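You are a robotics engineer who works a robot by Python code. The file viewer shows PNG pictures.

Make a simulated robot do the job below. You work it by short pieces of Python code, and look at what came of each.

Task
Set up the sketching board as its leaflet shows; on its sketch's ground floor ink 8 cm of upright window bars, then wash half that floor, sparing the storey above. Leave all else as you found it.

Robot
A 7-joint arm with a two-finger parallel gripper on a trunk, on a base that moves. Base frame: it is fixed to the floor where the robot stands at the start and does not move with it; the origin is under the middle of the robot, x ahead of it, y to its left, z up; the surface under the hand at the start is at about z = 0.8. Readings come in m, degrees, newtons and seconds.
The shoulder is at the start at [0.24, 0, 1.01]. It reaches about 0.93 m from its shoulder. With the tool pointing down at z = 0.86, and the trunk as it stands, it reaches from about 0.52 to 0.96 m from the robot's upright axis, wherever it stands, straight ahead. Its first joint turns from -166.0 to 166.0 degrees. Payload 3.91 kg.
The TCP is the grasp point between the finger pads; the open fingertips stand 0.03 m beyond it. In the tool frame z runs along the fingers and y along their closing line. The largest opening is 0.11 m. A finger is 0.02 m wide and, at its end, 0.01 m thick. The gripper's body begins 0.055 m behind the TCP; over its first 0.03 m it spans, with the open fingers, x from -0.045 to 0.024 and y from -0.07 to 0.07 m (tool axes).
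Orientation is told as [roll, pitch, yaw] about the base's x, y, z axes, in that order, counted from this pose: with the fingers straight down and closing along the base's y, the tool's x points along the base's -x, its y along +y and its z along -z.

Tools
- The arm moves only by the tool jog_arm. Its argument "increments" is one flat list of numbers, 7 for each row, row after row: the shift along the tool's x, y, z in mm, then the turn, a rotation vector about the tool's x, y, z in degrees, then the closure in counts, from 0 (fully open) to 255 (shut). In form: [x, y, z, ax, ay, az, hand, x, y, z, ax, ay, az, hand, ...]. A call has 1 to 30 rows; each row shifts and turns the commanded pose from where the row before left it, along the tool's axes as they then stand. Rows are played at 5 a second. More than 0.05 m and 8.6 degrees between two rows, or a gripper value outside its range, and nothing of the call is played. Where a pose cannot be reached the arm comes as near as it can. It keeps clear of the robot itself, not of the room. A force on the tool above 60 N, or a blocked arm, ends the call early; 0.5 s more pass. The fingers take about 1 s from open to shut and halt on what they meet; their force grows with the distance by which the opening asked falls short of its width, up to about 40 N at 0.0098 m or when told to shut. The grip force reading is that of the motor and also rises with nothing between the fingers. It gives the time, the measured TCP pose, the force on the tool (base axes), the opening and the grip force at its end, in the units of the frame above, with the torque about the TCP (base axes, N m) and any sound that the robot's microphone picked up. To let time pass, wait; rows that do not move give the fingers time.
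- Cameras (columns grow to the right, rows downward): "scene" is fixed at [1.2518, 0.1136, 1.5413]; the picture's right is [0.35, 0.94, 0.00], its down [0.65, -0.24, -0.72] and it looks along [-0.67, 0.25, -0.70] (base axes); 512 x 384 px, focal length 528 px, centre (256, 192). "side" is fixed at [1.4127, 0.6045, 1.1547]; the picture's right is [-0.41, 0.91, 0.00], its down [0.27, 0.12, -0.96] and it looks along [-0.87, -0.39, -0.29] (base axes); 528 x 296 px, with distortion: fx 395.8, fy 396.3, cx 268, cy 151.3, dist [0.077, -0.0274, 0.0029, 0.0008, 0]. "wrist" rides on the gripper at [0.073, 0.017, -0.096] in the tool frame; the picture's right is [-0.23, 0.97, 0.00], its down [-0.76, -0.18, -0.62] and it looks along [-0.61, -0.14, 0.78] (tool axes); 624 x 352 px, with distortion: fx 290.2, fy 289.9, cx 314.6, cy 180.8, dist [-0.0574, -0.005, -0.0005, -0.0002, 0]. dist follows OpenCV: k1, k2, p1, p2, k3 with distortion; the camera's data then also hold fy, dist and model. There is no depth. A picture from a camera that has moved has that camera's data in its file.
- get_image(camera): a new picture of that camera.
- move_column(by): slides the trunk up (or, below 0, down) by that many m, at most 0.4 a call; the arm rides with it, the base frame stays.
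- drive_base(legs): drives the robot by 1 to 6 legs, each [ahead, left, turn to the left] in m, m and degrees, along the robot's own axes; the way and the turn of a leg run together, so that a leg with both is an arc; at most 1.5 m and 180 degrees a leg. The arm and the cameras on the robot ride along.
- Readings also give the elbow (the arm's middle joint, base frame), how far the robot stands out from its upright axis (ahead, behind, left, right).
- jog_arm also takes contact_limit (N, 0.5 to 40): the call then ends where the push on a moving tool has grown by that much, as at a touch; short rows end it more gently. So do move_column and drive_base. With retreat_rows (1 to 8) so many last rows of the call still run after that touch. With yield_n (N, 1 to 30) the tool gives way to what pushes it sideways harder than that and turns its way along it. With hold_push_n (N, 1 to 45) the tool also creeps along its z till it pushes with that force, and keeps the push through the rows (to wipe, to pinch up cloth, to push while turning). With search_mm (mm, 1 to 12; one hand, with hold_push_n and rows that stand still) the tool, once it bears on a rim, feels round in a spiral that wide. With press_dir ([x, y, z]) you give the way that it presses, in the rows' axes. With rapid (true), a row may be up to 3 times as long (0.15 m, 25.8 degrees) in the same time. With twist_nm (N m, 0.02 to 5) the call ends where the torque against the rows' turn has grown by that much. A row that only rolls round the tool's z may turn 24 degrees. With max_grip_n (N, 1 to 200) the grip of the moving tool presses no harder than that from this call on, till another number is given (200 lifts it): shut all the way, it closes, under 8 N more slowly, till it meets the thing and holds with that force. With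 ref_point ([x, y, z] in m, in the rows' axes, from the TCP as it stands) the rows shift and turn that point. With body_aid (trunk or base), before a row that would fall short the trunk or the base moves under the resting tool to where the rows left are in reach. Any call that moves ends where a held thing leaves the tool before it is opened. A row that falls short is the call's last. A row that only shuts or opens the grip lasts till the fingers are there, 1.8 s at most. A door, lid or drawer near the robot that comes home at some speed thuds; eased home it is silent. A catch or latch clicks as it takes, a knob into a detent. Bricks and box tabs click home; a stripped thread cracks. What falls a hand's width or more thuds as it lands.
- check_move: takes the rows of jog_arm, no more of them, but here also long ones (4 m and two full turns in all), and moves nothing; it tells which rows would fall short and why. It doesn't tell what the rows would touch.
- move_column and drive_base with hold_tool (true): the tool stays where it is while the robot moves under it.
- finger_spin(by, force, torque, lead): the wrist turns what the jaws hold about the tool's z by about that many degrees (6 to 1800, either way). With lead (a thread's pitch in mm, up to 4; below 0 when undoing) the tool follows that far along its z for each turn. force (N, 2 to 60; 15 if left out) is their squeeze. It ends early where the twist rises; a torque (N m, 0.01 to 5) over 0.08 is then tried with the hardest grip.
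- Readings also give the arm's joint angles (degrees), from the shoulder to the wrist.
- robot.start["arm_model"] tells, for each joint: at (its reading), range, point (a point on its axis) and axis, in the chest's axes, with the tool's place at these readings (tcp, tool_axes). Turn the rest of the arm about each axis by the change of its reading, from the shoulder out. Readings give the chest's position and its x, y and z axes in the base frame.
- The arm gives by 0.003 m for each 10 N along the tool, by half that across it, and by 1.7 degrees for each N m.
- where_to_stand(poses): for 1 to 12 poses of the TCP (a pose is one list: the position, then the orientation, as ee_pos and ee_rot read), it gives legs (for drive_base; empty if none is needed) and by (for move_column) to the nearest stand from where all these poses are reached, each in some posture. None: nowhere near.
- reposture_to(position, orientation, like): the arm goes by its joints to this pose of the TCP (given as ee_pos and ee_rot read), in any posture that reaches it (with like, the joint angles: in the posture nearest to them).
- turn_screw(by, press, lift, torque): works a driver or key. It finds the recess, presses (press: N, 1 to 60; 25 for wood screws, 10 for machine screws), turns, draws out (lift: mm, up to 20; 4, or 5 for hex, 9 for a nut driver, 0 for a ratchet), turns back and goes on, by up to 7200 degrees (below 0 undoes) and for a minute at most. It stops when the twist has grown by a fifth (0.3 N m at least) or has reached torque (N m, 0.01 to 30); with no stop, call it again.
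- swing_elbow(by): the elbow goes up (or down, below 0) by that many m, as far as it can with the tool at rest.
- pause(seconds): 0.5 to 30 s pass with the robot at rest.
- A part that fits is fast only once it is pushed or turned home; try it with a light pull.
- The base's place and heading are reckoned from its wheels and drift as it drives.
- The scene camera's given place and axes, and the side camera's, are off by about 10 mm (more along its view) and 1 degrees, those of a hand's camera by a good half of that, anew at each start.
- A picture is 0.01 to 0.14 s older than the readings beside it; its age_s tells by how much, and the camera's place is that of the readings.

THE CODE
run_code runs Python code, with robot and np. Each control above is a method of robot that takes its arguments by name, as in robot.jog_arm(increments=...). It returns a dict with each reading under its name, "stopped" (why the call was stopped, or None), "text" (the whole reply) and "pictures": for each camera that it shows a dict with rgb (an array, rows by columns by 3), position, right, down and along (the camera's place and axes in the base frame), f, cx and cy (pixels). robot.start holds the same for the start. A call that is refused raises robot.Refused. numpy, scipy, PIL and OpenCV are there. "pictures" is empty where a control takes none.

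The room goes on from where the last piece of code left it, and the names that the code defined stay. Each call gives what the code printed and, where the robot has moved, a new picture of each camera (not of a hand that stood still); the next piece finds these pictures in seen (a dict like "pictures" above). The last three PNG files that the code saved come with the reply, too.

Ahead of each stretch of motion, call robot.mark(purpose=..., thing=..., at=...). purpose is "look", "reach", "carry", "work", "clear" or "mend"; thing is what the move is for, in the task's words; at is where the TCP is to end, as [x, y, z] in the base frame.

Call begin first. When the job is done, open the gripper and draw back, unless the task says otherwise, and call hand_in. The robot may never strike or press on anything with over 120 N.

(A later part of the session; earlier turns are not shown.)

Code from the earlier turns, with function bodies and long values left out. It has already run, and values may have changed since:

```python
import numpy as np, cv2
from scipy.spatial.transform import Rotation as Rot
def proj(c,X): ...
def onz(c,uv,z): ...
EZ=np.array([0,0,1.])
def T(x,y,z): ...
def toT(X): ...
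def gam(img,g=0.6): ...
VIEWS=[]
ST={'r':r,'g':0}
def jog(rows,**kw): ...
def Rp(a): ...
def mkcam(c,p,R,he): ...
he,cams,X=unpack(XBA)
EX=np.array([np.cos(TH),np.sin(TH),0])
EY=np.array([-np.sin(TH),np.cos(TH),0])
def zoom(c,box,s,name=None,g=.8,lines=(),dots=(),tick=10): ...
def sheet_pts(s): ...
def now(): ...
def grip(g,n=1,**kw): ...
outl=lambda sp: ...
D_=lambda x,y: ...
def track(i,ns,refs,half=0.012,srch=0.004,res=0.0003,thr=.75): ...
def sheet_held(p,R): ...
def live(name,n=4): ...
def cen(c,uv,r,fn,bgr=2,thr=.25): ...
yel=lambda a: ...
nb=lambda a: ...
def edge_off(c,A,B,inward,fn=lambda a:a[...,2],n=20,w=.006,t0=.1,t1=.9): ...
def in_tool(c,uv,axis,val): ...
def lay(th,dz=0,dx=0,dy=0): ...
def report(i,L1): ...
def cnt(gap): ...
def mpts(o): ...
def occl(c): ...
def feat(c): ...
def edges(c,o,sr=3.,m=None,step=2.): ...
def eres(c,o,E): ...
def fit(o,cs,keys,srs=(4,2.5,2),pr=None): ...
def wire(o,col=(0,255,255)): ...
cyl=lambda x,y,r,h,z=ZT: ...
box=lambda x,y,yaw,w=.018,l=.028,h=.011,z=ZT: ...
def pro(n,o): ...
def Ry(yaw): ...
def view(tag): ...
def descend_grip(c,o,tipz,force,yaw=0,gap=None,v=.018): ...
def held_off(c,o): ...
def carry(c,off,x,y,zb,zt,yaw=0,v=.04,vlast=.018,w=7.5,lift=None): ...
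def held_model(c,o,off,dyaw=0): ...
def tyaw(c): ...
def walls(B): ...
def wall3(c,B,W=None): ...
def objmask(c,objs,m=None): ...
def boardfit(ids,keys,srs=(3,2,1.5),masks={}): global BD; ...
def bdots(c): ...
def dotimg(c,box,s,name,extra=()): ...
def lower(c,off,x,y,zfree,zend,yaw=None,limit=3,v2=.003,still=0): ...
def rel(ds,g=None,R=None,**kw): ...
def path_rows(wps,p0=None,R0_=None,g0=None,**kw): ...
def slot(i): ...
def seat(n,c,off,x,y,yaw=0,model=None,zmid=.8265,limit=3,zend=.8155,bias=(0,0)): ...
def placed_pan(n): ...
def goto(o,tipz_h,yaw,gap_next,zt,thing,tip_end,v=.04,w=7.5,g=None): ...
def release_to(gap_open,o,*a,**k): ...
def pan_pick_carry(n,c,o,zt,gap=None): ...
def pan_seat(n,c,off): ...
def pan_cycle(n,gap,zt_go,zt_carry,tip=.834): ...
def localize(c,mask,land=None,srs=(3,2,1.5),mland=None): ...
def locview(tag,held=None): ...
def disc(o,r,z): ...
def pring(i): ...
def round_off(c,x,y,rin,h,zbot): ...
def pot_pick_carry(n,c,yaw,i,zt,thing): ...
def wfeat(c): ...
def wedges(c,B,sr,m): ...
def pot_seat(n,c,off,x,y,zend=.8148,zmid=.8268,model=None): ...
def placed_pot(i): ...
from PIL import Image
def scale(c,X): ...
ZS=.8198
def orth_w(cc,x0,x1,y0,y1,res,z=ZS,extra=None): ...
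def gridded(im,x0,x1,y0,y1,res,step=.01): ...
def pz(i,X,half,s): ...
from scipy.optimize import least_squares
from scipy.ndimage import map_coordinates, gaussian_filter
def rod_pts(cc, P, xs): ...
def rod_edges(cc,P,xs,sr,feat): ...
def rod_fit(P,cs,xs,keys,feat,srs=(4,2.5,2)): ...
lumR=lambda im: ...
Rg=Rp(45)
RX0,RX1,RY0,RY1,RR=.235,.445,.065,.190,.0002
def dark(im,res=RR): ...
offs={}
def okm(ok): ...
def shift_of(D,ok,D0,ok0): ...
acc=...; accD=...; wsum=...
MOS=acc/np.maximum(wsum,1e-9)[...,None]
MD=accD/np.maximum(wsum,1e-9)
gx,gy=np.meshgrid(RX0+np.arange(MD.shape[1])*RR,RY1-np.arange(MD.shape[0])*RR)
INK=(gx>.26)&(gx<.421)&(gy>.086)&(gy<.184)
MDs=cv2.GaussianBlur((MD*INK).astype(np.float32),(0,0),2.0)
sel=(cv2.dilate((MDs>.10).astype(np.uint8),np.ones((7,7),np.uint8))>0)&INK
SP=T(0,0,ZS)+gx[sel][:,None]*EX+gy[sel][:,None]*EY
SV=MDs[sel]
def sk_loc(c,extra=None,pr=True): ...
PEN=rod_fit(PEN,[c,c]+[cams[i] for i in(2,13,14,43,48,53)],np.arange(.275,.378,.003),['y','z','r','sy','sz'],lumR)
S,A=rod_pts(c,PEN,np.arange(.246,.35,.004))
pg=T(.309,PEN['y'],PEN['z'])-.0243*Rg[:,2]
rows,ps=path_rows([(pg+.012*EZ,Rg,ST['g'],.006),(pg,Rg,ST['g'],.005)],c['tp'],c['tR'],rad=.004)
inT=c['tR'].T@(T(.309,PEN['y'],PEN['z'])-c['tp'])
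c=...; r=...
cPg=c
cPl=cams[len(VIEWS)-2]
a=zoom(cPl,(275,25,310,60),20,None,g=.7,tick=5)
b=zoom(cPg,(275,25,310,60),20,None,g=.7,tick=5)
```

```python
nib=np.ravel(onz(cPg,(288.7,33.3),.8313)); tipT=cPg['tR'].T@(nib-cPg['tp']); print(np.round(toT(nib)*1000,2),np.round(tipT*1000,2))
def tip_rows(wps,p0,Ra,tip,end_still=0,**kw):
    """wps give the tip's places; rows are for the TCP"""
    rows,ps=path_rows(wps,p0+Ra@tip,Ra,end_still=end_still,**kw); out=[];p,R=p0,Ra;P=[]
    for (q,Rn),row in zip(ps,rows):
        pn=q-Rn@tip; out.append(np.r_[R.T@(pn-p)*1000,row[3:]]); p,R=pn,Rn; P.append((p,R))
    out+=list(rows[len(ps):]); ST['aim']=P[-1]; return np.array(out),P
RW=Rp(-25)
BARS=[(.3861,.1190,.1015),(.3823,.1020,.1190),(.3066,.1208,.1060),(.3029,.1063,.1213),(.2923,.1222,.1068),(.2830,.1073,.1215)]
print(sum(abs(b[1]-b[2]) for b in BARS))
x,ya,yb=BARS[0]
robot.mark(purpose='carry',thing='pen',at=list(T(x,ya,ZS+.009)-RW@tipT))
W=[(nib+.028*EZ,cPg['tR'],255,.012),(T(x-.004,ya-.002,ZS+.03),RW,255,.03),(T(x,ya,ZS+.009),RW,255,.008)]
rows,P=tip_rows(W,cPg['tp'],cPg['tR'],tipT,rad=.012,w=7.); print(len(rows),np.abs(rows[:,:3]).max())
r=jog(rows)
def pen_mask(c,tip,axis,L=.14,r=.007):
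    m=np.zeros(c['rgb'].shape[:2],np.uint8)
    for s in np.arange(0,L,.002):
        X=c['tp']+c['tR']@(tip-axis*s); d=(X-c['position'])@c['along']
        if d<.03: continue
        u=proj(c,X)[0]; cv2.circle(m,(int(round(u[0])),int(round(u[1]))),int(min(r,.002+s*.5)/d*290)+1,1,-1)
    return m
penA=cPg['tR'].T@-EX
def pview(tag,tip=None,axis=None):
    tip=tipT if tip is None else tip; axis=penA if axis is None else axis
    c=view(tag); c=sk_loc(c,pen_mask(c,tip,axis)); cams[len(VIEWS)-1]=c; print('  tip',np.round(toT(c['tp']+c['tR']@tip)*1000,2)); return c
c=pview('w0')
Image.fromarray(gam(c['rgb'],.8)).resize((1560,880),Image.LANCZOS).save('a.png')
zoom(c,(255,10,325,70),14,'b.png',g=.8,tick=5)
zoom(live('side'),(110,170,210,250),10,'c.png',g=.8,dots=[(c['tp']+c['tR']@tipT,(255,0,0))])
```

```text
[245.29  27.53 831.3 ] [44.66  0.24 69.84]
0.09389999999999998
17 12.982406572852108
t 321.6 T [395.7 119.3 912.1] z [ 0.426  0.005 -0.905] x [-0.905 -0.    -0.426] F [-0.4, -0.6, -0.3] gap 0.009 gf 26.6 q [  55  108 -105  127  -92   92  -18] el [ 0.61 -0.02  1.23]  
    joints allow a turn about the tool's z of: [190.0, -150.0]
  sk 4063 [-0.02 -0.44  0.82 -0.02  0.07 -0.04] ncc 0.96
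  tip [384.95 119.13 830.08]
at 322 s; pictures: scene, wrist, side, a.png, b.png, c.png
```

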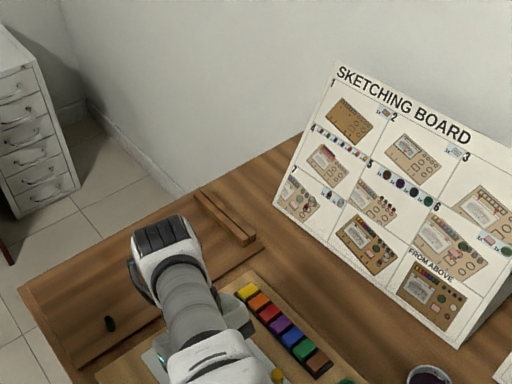

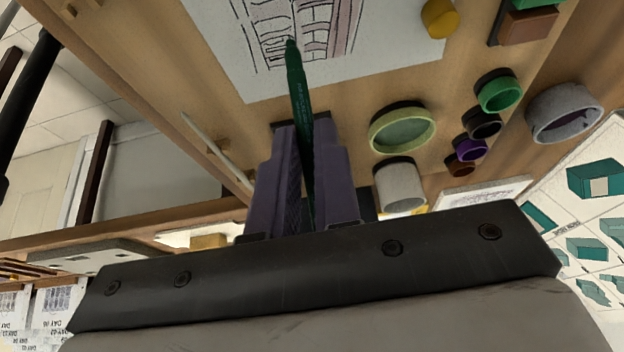

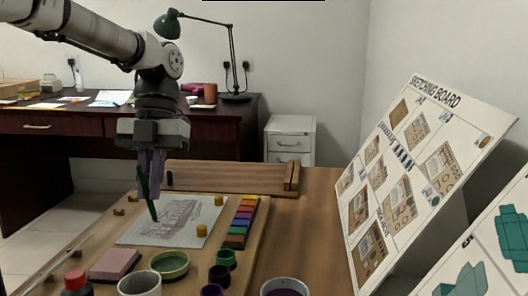

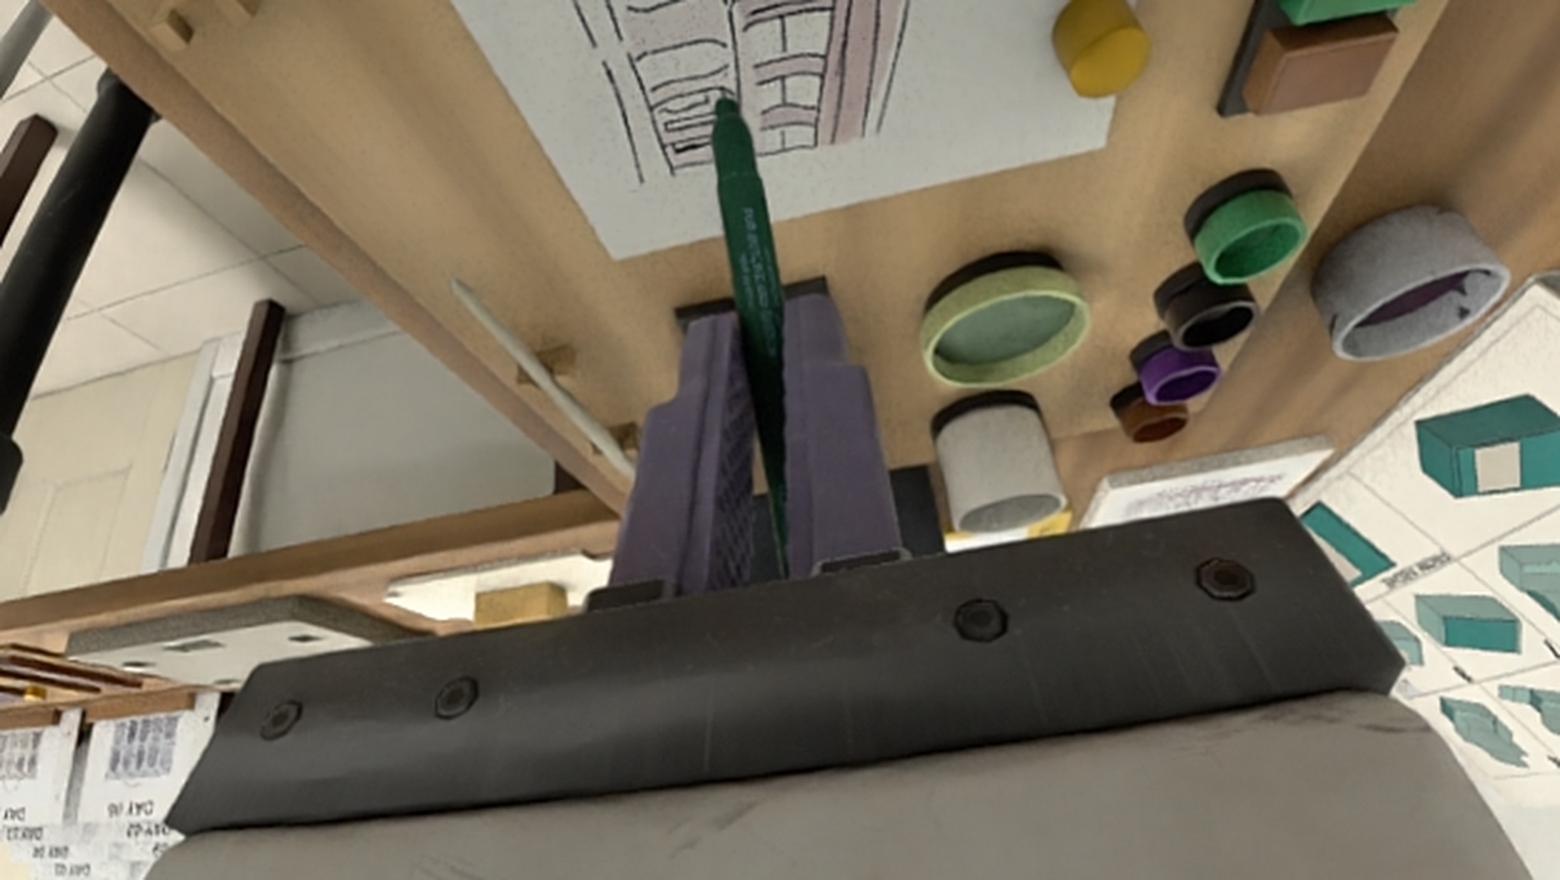

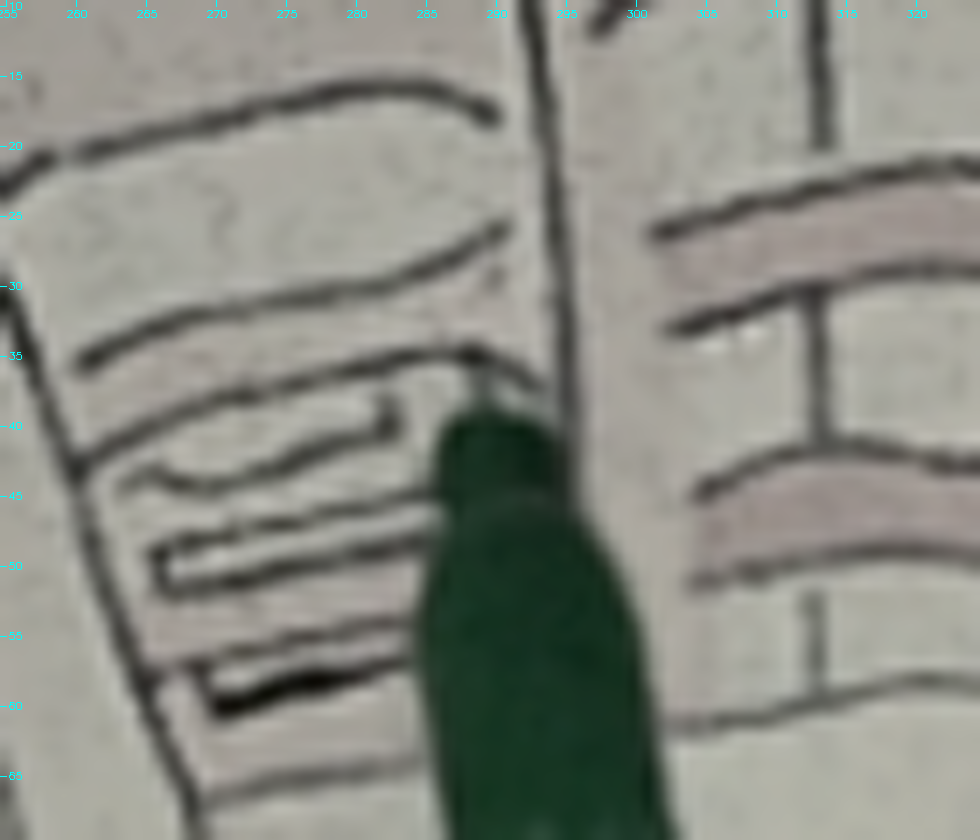

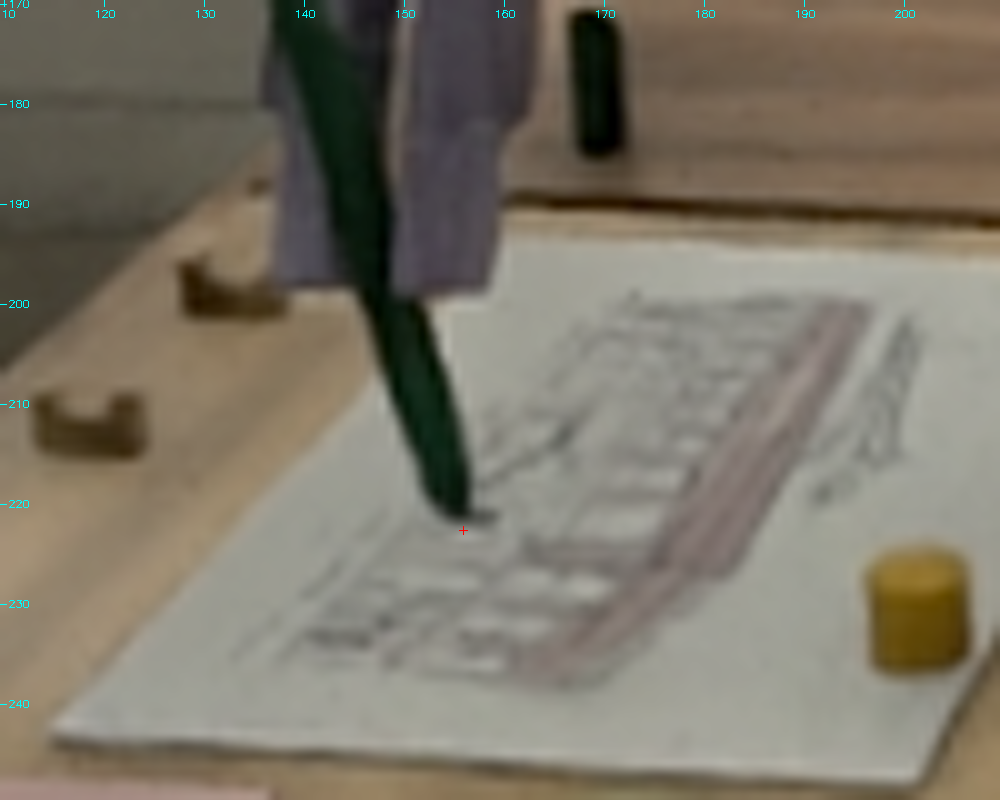

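```python
def tipof(c,tip=None): return toT(c['tp']+c['tR']@(tipT if tip is None else tip))
ST['aim']=(None,c['tR'])
x,ya,yb=BARS[0]; h=tipof(c); robot.mark(purpose='work',thing='window bars',at=list(T(x,yb,ZS)-RW@tipT))
e=(np.array([x,ya])-h[:2])*1000; dz=(h[2]-ZS)*1000-2.2
ds=[(e[0]*f,e[1]*f,-dz*f) for f in(.3,.35,.22,.13)]+[(0,0,-.6)]*8
r=rel(ds,contact_limit=1.0); print(r['text'][:300])
c=pview('w0t'); zoom(c,(255,10,325,70),14,'a.png',g=.8,tick=5)
```

```text
t 324.1 T [396.8 119.1 901.8] z [ 0.426  0.005 -0.905] x [-0.905 -0.    -0.426] F [0.1, 0.2, 0.1] gap 0.009 gf 26.3 q [  54  107 -106  126  -93   91  -17] el [ 0.62 -0.02  1.22] STOP stopped in row 10: the force on the tool changed by as much as was asked; the commanded pose now lies on the row's line, as far along as the tool got
    joints allow a turn about the tool's z of: [190.0, -150.0] | stopped in row 10: the force on the tool changed by as much as was asked; the commanded pose now lies on the row's line, as far along as the tool got
t: 324.1
ee_pos: [0.9514, 0.1637, 0.9018]
ee_rot: [0.3, -25.2, 15.9]
contact_force: [0.1, 0.2, 0.1]
moment: [-0.02, -0.02, -0.02]
finger_gap: 0.009
grip_force: 26.3
joint angles: [54.4, 107.1, -106.3, 126.4, -93.4, 90.9, -17.3]
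elbow: [1.2011, 0.0879, 1.2241]
joints allow a turn about the tool's z o
  sk 4746 [ 0.84 -0.62  0.5   0.01  0.04 -0.02] ncc 0.96
  tip [386.52 119.44 820.06]
at 324 s; pictures: scene, wrist, side, a.png
```

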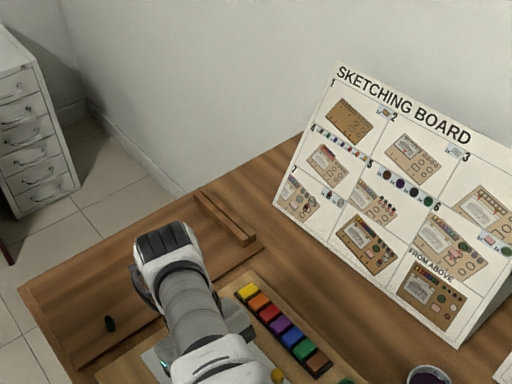

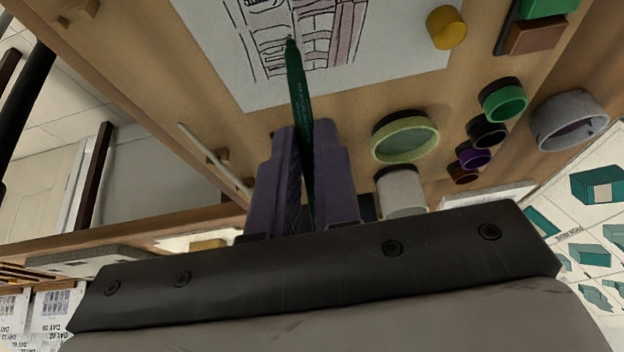

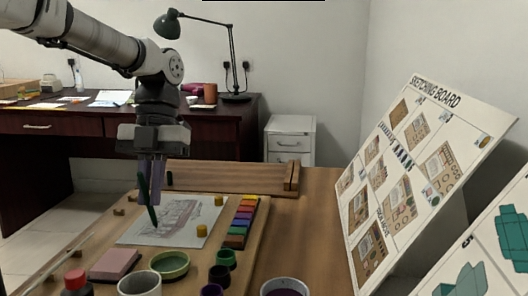

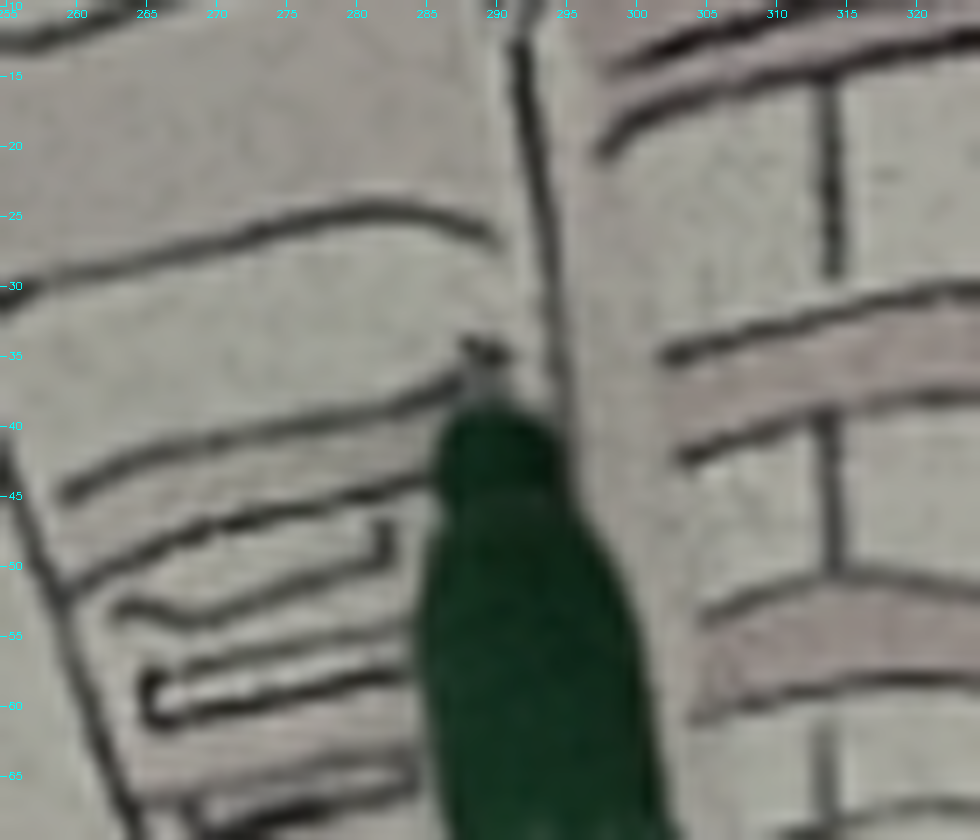

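```python
def stroke(c,x,yb,F=1.5,step=2.6):
    h=tipof(c); d=(np.array([x,yb])-h[:2])*1000; d[0]=np.clip(d[0],-.6,.6); n=int(np.ceil(abs(d[1])/step)); ST['aim']=(None,c['tR'])
    return rel([(0,0,0)]+[(d[0]/n,d[1]/n,0)]*n,hold_push_n=F,press_dir=[float(v) for v in c['tR'].T@-EZ])
r=stroke(c,x,yb); print(r['text'])
c=pview('s0'); zoom(c,(270,5,350,70),14,'a.png',g=.8,tick=5)
```

```text
t 326.0 T [395.6 101.6 900.9] z [ 0.424  0.006 -0.906] x [-0.906  0.003 -0.424] F [-0.1, 2.8, 3.6] gap 0.009 gf 27.3 q [  56  108 -106  130  -94   91  -15] el [ 0.62 -0.03  1.23]  
    joints allow a turn about the tool's z of: [190.0, -150.0]
t: 326.0
ee_pos: [0.955, 0.1466, 0.9009]
ee_rot: [0.4, -25.1, 15.7]
contact_force: [-0.1, 2.8, 3.6]
moment: [0.15, -0.01, 0.03]
finger_gap: 0.009
grip_force: 27.3
joint angles: [55.5, 107.5, -106.2, 129.7, -93.5, 90.8, -14.9]
elbow: [1.2032, 0.0839, 1.2279]
joints allow a turn about the tool's z of: [190.0, -150.0]
trunk travel left (down, up): [-0.644, 0.038]
robot x, y, heading: [1.1006, -0.4402, 108.5]
stands out: [0.661, 0.34, 0.34, 0.341]
chest position: [1.0541, -0.3086, 1.13]
chest axes: [[-0.3173, 0.9483, 0.0002], [-0.9483, -0.3173, 0.0], [0.0, -0.0002, 1.0]]
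stops so far: 1
  sk 4049 [-0.08  0.07  1.14 -0.02  0.04  0.07] ncc 0.96
  tip [385.62 102.36 819.96]
at 326 s; pictures: scene, wrist, side, a.png
```

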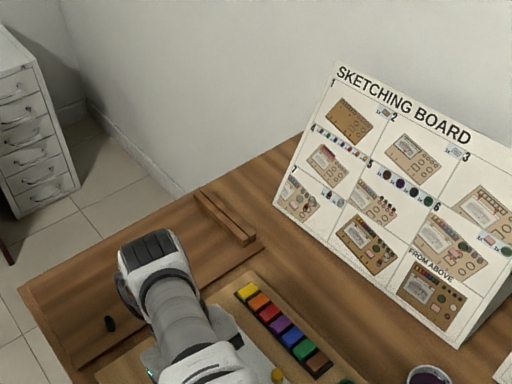

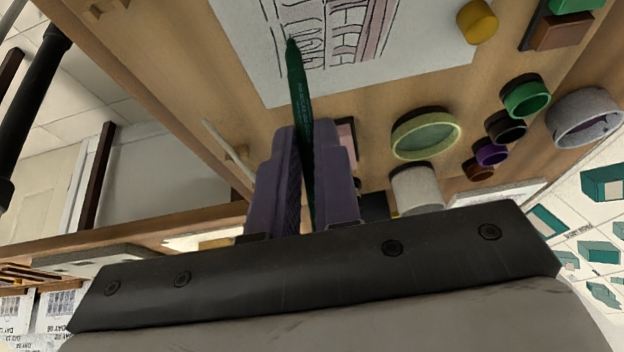

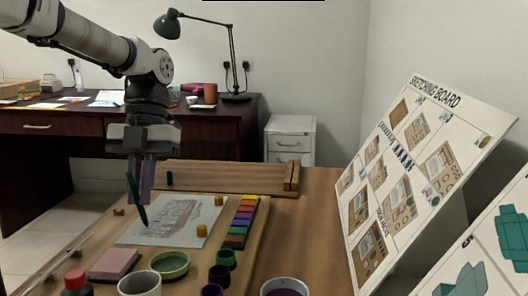

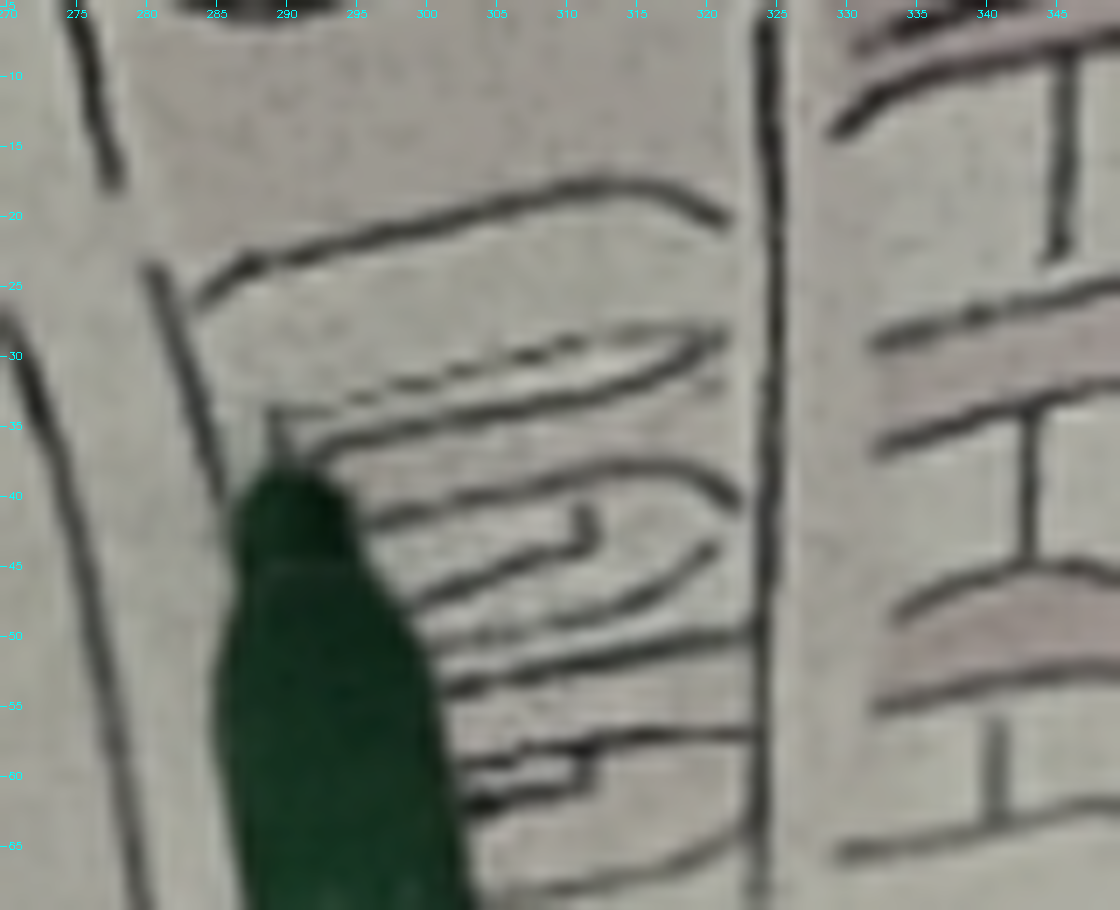

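```python
def hop(c,x,y,zh=.0035,lift=.005):
    h=c['tp']+c['tR']@tipT; t=T(x,y,ZS+zh); d=np.linalg.norm((t-h)[:2]); up=lift+min(.006,d*.08)
    W=[(h+up*EZ,c['tR'],255,.004),(T(x,y,ZS+up+.0005),RW,255,.02),(t,RW,255,.004)]
    rows,P=tip_rows(W,c['tp'],c['tR'],tipT,rad=.003); return jog(rows)
def touch(c,x,y,lim=1.0):
    h=tipof(c); e=(np.array([x,y])-h[:2])*1000; dz=max((h[2]-ZS)*1000-1.3,.6); ST['aim']=(None,c['tR'])
    return rel([(e[0]*f,e[1]*f,-dz*f) for f in(.55,.45)]+[(0,0,-.6)]*7,contact_limit=lim)
def inkview(c,x0,x1,name):
    im,ok,w=orth_w(c,x0,x1,.094,.132,.00006); Image.fromarray(gridded(im*1.25,x0,x1,.094,.132,.00006,.005)).save(name)
def bar(c,k,F=1.0):
    x,ya,yb=BARS[k]; robot.mark(purpose='work',thing='window bars',at=list(T(x,yb,ZS)-RW@tipT))
    hop(c,x,ya); c=pview('w%d'%k); r=touch(c,x,ya); c=pview('w%dt'%k); h0=tipof(c)
    if not r['stopped'] or abs(h0[2]-ZS)>.0012: print('no touch'); return c
    stroke(c,x,yb,F); c=pview('s%d'%k); print('bar',k,np.round(h0[:2]*1000,1),np.round(tipof(c)[:2]*1000,1)); return c
BARS[1]=(.3824,.1020,.1190)
c=bar(c,1); inkview(c,.365,.41,'a.png')
```

```text
t 327.1 T [393.9 100.4 905. ] z [ 0.423 -0.002 -0.906] x [-0.906 -0.003 -0.423] F [0.0, -0.3, -0.2] gap 0.009 gf 27.3 q [  55  108 -106  129  -92   91  -15] el [ 0.62 -0.03  1.23]  
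    joints allow a turn about the tool's z of: [190.0, -150.0]
  sk 4240 [ 0.26  0.67  0.52  0.04  0.08 -0.  ] ncc 0.96
  tip [382.36 100.97 823.24]
t 328.8 T [393.1 102.8 902.1] z [ 0.423 -0.002 -0.906] x [-0.906 -0.003 -0.423] F [0.3, 0.0, -0.2] gap 0.009 gf 27.4 q [  55  107 -106  129  -93   91  -15] el [ 0.61 -0.02  1.23] STOP stopped in row 6: the force on the tool changed by as much as was asked; the commanded pose now lies on the row's line, as far along as the tool got
    joints allow a turn about the tool's z of: [190.0, -150.0] | stopped in row 6: the force on the tool changed by as much as was asked; the commanded pose now lies on the row's line, as far along as the tool got
  sk 4455 [ 0.11 -0.36  0.13 -0.03  0.07  0.05] ncc 0.96
  tip [381.98 102.17 819.89]
t 330.8 T [392.6 118.1 902.2] z [ 0.419 -0.005 -0.908] x [-0.908 -0.005 -0.419] F [0.3, -1.6, 2.3] gap 0.009 gf 27.0 q [  54  107 -106  126  -93   91  -18] el [ 0.61 -0.02  1.22]  
    joints allow a turn about the tool's z of: [190.0, -150.0]
  sk 5306 [ 0.89 -0.88  0.97 -0.   -0.01 -0.04] ncc 0.96
  tip [382.29 117.27 819.77]
bar 1 [382.  102.2] [382.3 117.3]
at 331 s; pictures: scene, wrist, side, a.png
```

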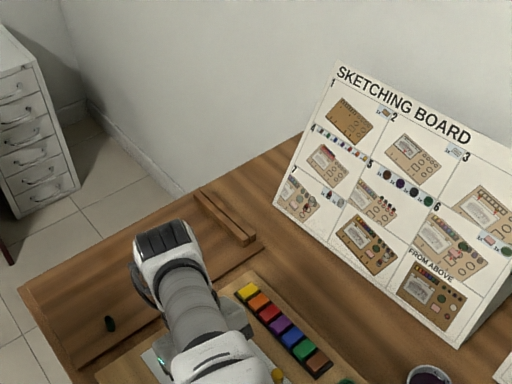

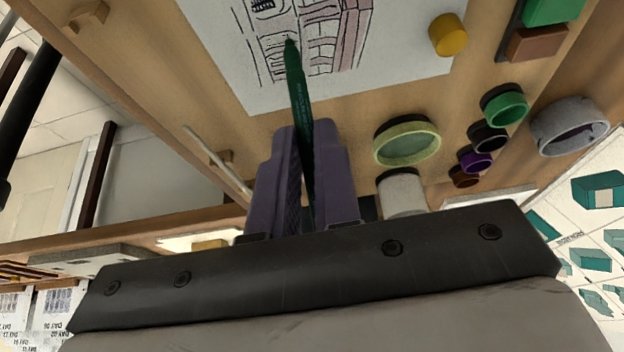

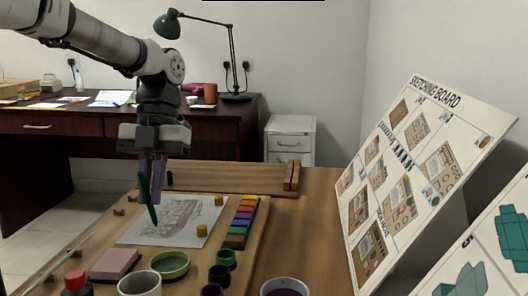

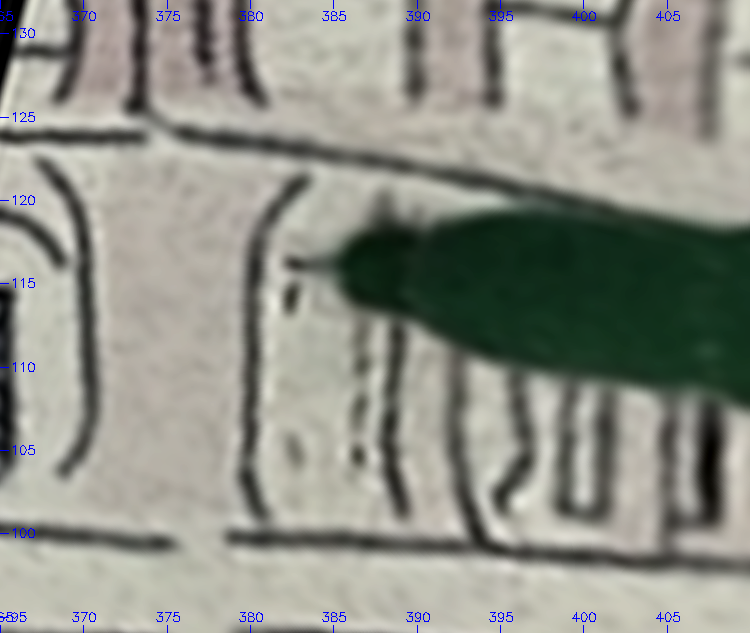

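```python
r=robot.pause(seconds=0.8); print(r['contact_force'],r['moment'],r['text'][:200])
def diffimg(c,x0,x1,y0=.094,y1=.132,res=.0001,mask=None):
    im,ok,w=orth_w(c,x0,x1,y0,y1,res,extra=mask); 
    u,v=np.meshgrid((x0+np.arange(im.shape[1])*res-RX0)/RR,(RY1-(y1-np.arange(im.shape[0])*res))/RR)
    ref=cv2.remap(MOS.astype(np.float32),u.astype(np.float32),v.astype(np.float32),cv2.INTER_CUBIC)
    return im,ref,ok
ii=[i for i,v in enumerate(VIEWS) if v['tag'] in('s0','w1','w1t','s1')]
out=[]
for i in ii:
    im,ok,w=orth_w(cams[i],.375,.395,.096,.126,.00005); out.append(gridded(im*1.25,.375,.395,.096,.126,.00005,.005))
Image.fromarray(np.hstack(out)).save('a.png')
zoom(c,(250,15,310,60),20,'b.png',g=.9,tick=5)
```

```text
[-0.9, -1.9, 3.4] [-0.12, 0.0, -0.01] t: 331.6
ee_pos: [0.9476, 0.1617, 0.9022]
ee_rot: [-0.5, -24.8, 16.2]
contact_force: [-0.9, -1.9, 3.4]
mean force: [0.29, -1.6, 2.63]
moment: [-0.12, 0.0, -0.01]
finger_gap: 0.009
grip_force: 27.5
joi
at 332 s; pictures: scene, wrist, side, a.png, b.png
```

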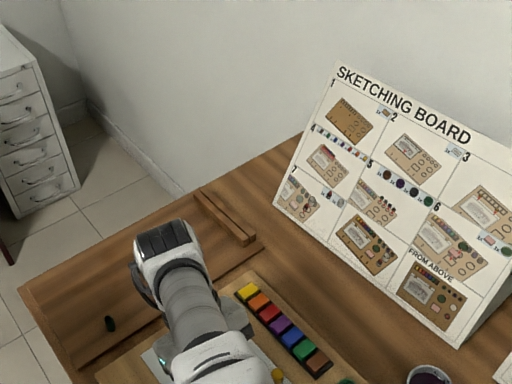

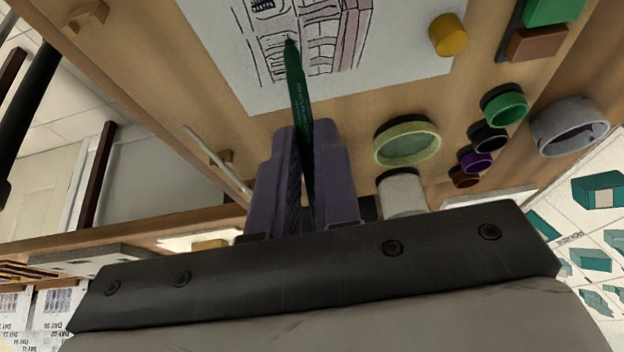

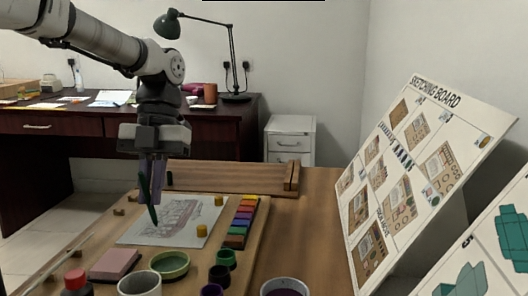

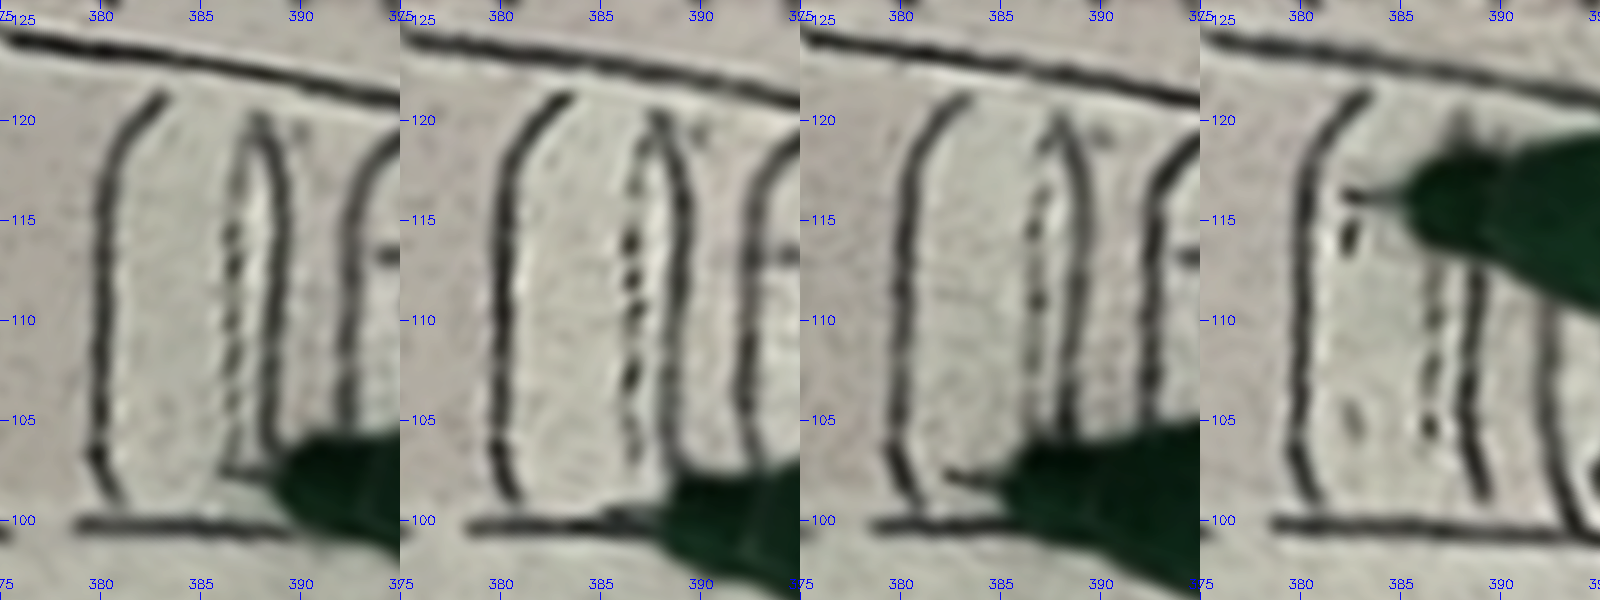

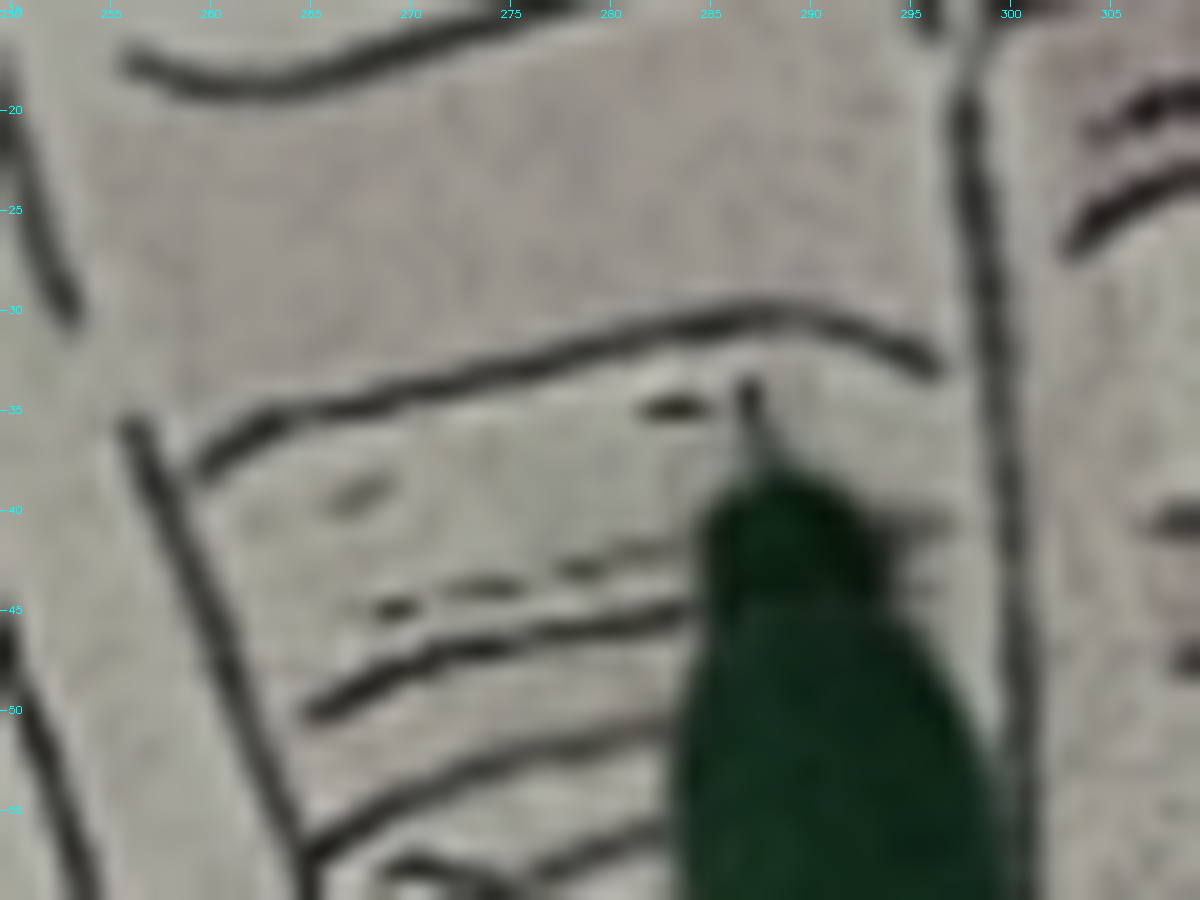

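```python
robot.mark(purpose='mend',thing='window bars',at=list(T(.3824,.102,ZS)-RW@tipT))
ST['aim']=(None,c['tR'])
r=rel([(0,-1.5,-.3)]+[(0,-2.7,0)]*5+[(0,-2.0,0),(0,0,0),(0,0,0)])
c=pview('s1b'); inkview(c,.365,.41,'a.png'); zoom(c,(275,5,335,50),20,'b.png',g=.9,tick=5)
```

```text
t 333.4 T [394.6 101.8 901.4] z [ 0.421  0.002 -0.907] x [-0.907 -0.003 -0.421] F [-1.1, 1.2, 2.5] gap 0.009 gf 27.5 q [  55  107 -106  129  -93   91  -15] el [ 0.61 -0.02  1.23]  
    mean force: [-0.57, 1.42, 3.19] | joints allow a turn about the tool's z of: [190.0, -150.0]
  sk 4341 [-0.63  0.28  0.47 -0.02  0.12  0.02] ncc 0.96
  tip [382.45 103.   819.5 ]
at 333 s; pictures: scene, wrist, side, a.png, b.png
```

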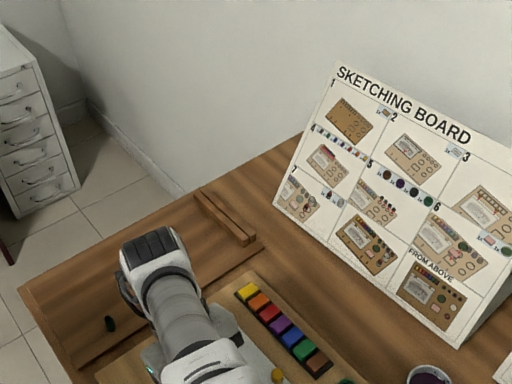

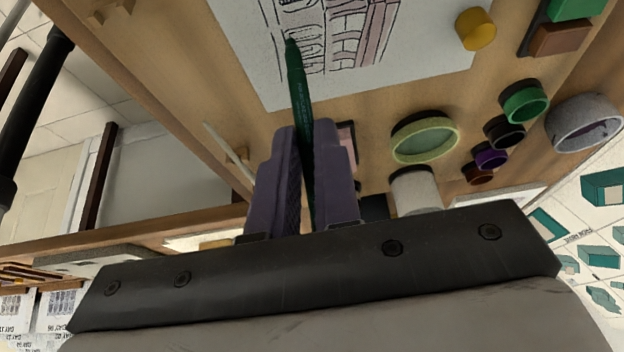

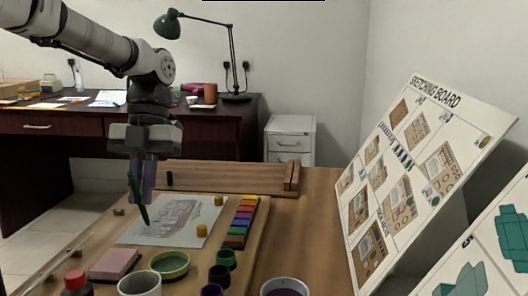

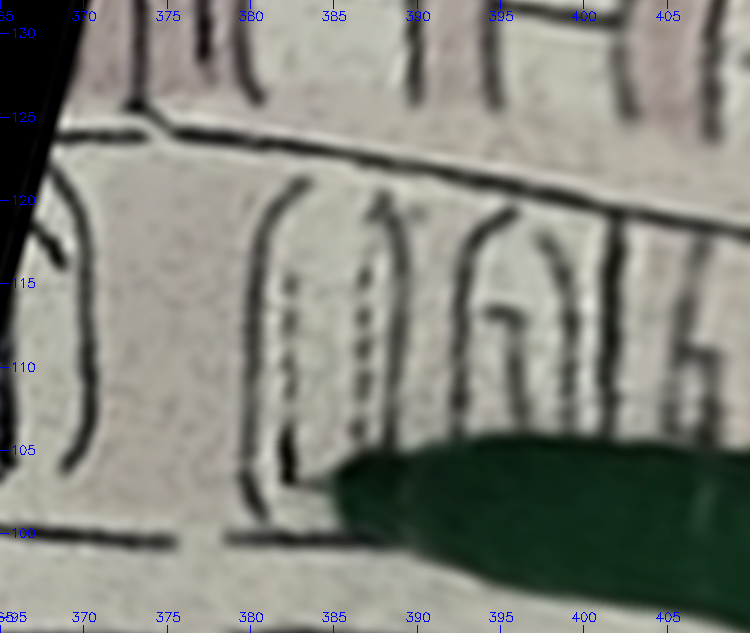

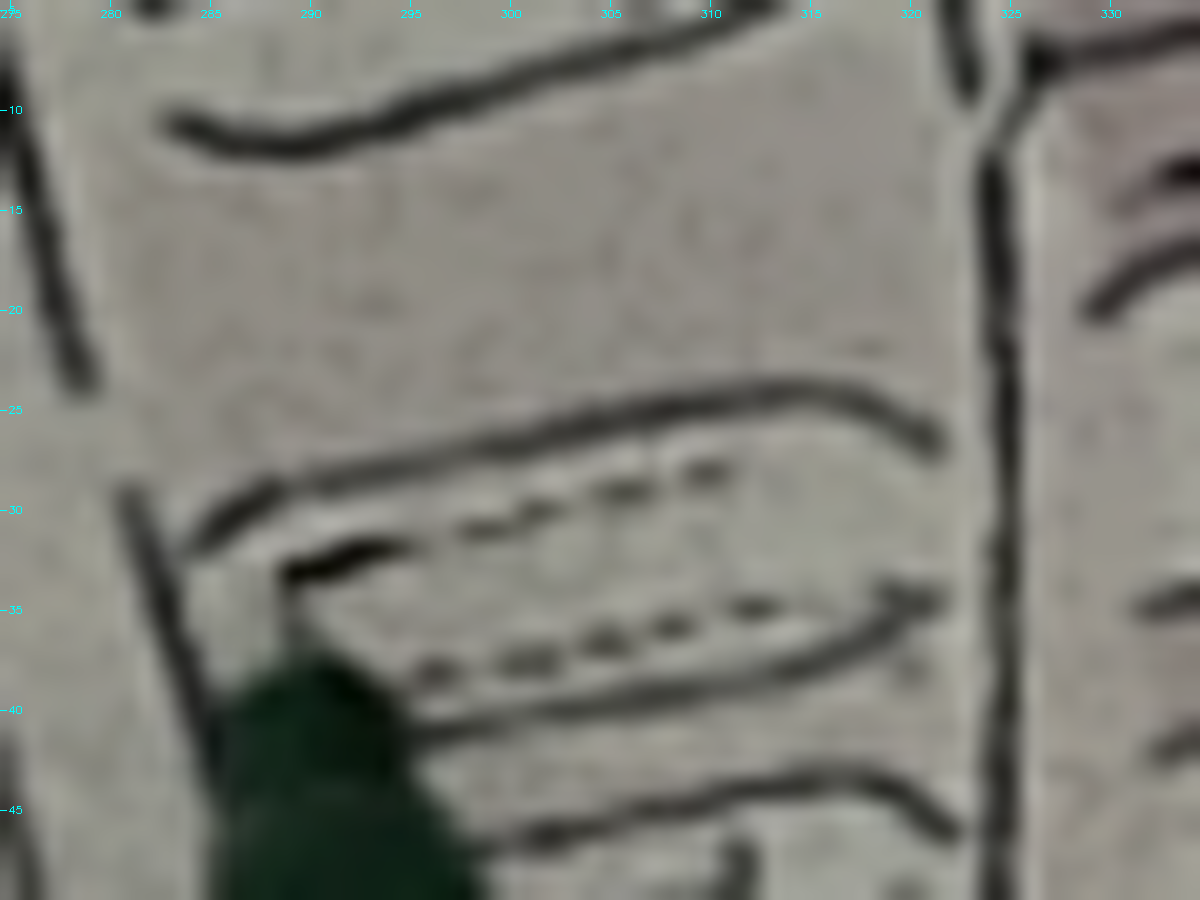

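```python
def stroke2(c,x,yb,press=1.4,step=2.8,lag=1.8):
    h=tipof(c); d=(np.array([x,yb])-h[:2])*1000; s=np.sign(d[1]); d[0]=np.clip(d[0],-.5,.5); L=abs(d[1])+lag-.6; n=int(np.ceil(L/step)); ST['aim']=(None,c['tR'])
    return rel([(0,s*.6,-press)]+[(d[0]/n,s*L/n,0)]*n+[(0,0,0)]*2)
def bar(c,k):
    x,ya,yb=BARS[k]; robot.mark(purpose='work',thing='window bars',at=list(T(x,yb,ZS)-RW@tipT))
    hop(c,x,ya); c=pview('w%d'%k); r=touch(c,x,ya); c=pview('w%dt'%k); h0=tipof(c)
    if not r['stopped'] or abs(h0[2]-ZS)>.0012: print('no touch'); return c,False
    r=stroke2(c,x,yb); c=pview('s%d'%k); print('bar',k,np.round(h0[:2]*1000,1),np.round(tipof(c)[:2]*1000,1)); return c,1.2<r['mean force'][2]<6
BARS[2]=(.3064,.1208,.1060); BARS[3]=(.3026,.1063,.1213)
c,ok=bar(c,2); inkview(c,.285,.33,'a.png')
if ok: c,ok=bar(c,3); inkview(c,.285,.33,'b.png')
```

```text
t 335.9 T [317.5 118.5 904.2] z [ 0.426  0.004 -0.905] x [-0.905 -0.    -0.426] F [0.4, 0.2, -0.1] gap 0.009 gf 27.1 q [  42  106 -106  123  -89   94   -9] el [0.55 0.03 1.22]  
    joints allow a turn about the tool's z of: [180.0, -160.0]
  sk 10905 [ 0.88  0.32  0.54 -0.04  0.04  0.06] ncc 0.94
  tip [307.32 120.25 822.03]
t 337.6 T [315.8 118.8 901. ] z [ 0.426  0.    -0.905] x [-0.905 -0.    -0.426] F [0.1, 0.4, -0.4] gap 0.009 gf 26.9 q [  42  106 -106  123  -89   93   -9] el [0.56 0.03 1.22] STOP stopped in row 6: the force on the tool changed by as much as was asked; the commanded pose now lies on the row's line, as far along as the tool got
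    joints allow a turn about the tool's z of: [180.0, -160.0] | stopped in row 6: the force on the tool changed by as much as was asked; the commanded pose now lies on the row's line, as far along as the tool got
  sk 11038 [0.23 0.19 0.34 0.04 0.03 0.04] ncc 0.94
  tip [306.12 120.54 819.47]
t 339.5 T [316.4 103.6 900.5] z [ 0.426 -0.002 -0.905] x [-0.905 -0.    -0.426] F [0.3, 1.7, 3.1] gap 0.0084 gf 27.9 q [  42  106 -106  125  -89   93   -7] el [0.56 0.03 1.22]  
    mean force: [-0.68, 1.56, 3.42] | joints allow a turn about the tool's z of: [180.0, -160.0]
  sk 12753 [ 0.66  0.8   0.8  -0.    0.03  0.06] ncc 0.93
  tip [306.   105.06 819.2 ]
bar 2 [306.1 120.5] [306.  105.1]
t 340.7 T [313.9 105.3 903.9] z [ 0.426 -0.003 -0.905] x [-0.905 -0.    -0.426] F [-0.5, 0.7, -1.1] gap 0.0084 gf 27.7 q [  42  106 -105  125  -88   94   -7] el [0.56 0.03 1.22]  
    joints allow a turn about the tool's z of: [180.0, -160.0]
  sk 12535 [-0.08 -0.46  0.2  -0.07  0.02  0.05] ncc 0.93
  tip [303.25 104.93 822.75]
t 342.4 T [310.9 106.9 901.1] z [ 0.429 -0.004 -0.903] x [-0.903 -0.003 -0.429] F [0.0, -0.3, -0.3] gap 0.0084 gf 27.7 q [  41  106 -106  124  -88   94   -7] el [0.55 0.03 1.22] STOP stopped in row 6: the force on the tool changed by as much as was asked; the commanded pose now lies on the row's line, as far along as the tool got
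    joints allow a turn about the tool's z of: [180.0, -160.0] | stopped in row 6: the force on the tool changed by as much as was asked; the commanded pose now lies on the row's line, as far along as the tool got
  sk 12874 [ 1.08 -0.43  0.33 -0.    0.12  0.01] ncc 0.93
  tip [301.51 106.3  819.17]
t 344.2 T [311.3 122.  900.2] z [ 0.426 -0.008 -0.905] x [-0.905 -0.005 -0.426] F [-0.7, -2.2, 3.5] gap 0.0092 gf 30.1 q [  41  105 -106  121  -88   94  -10] el [0.55 0.03 1.22]  
    mean force: [0.27, -2.11, 3.25] | joints allow a turn about the tool's z of: [180.0, -160.0]
  sk 11131 [ 1.48 -1.2  -0.01  0.01  0.1   0.09] ncc 0.94
  tip [301.6  121.19 818.9 ]
bar 3 [301.5 106.3] [301.6 121.2]
at 344 s; pictures: scene, wrist, side, a.png, b.png
```

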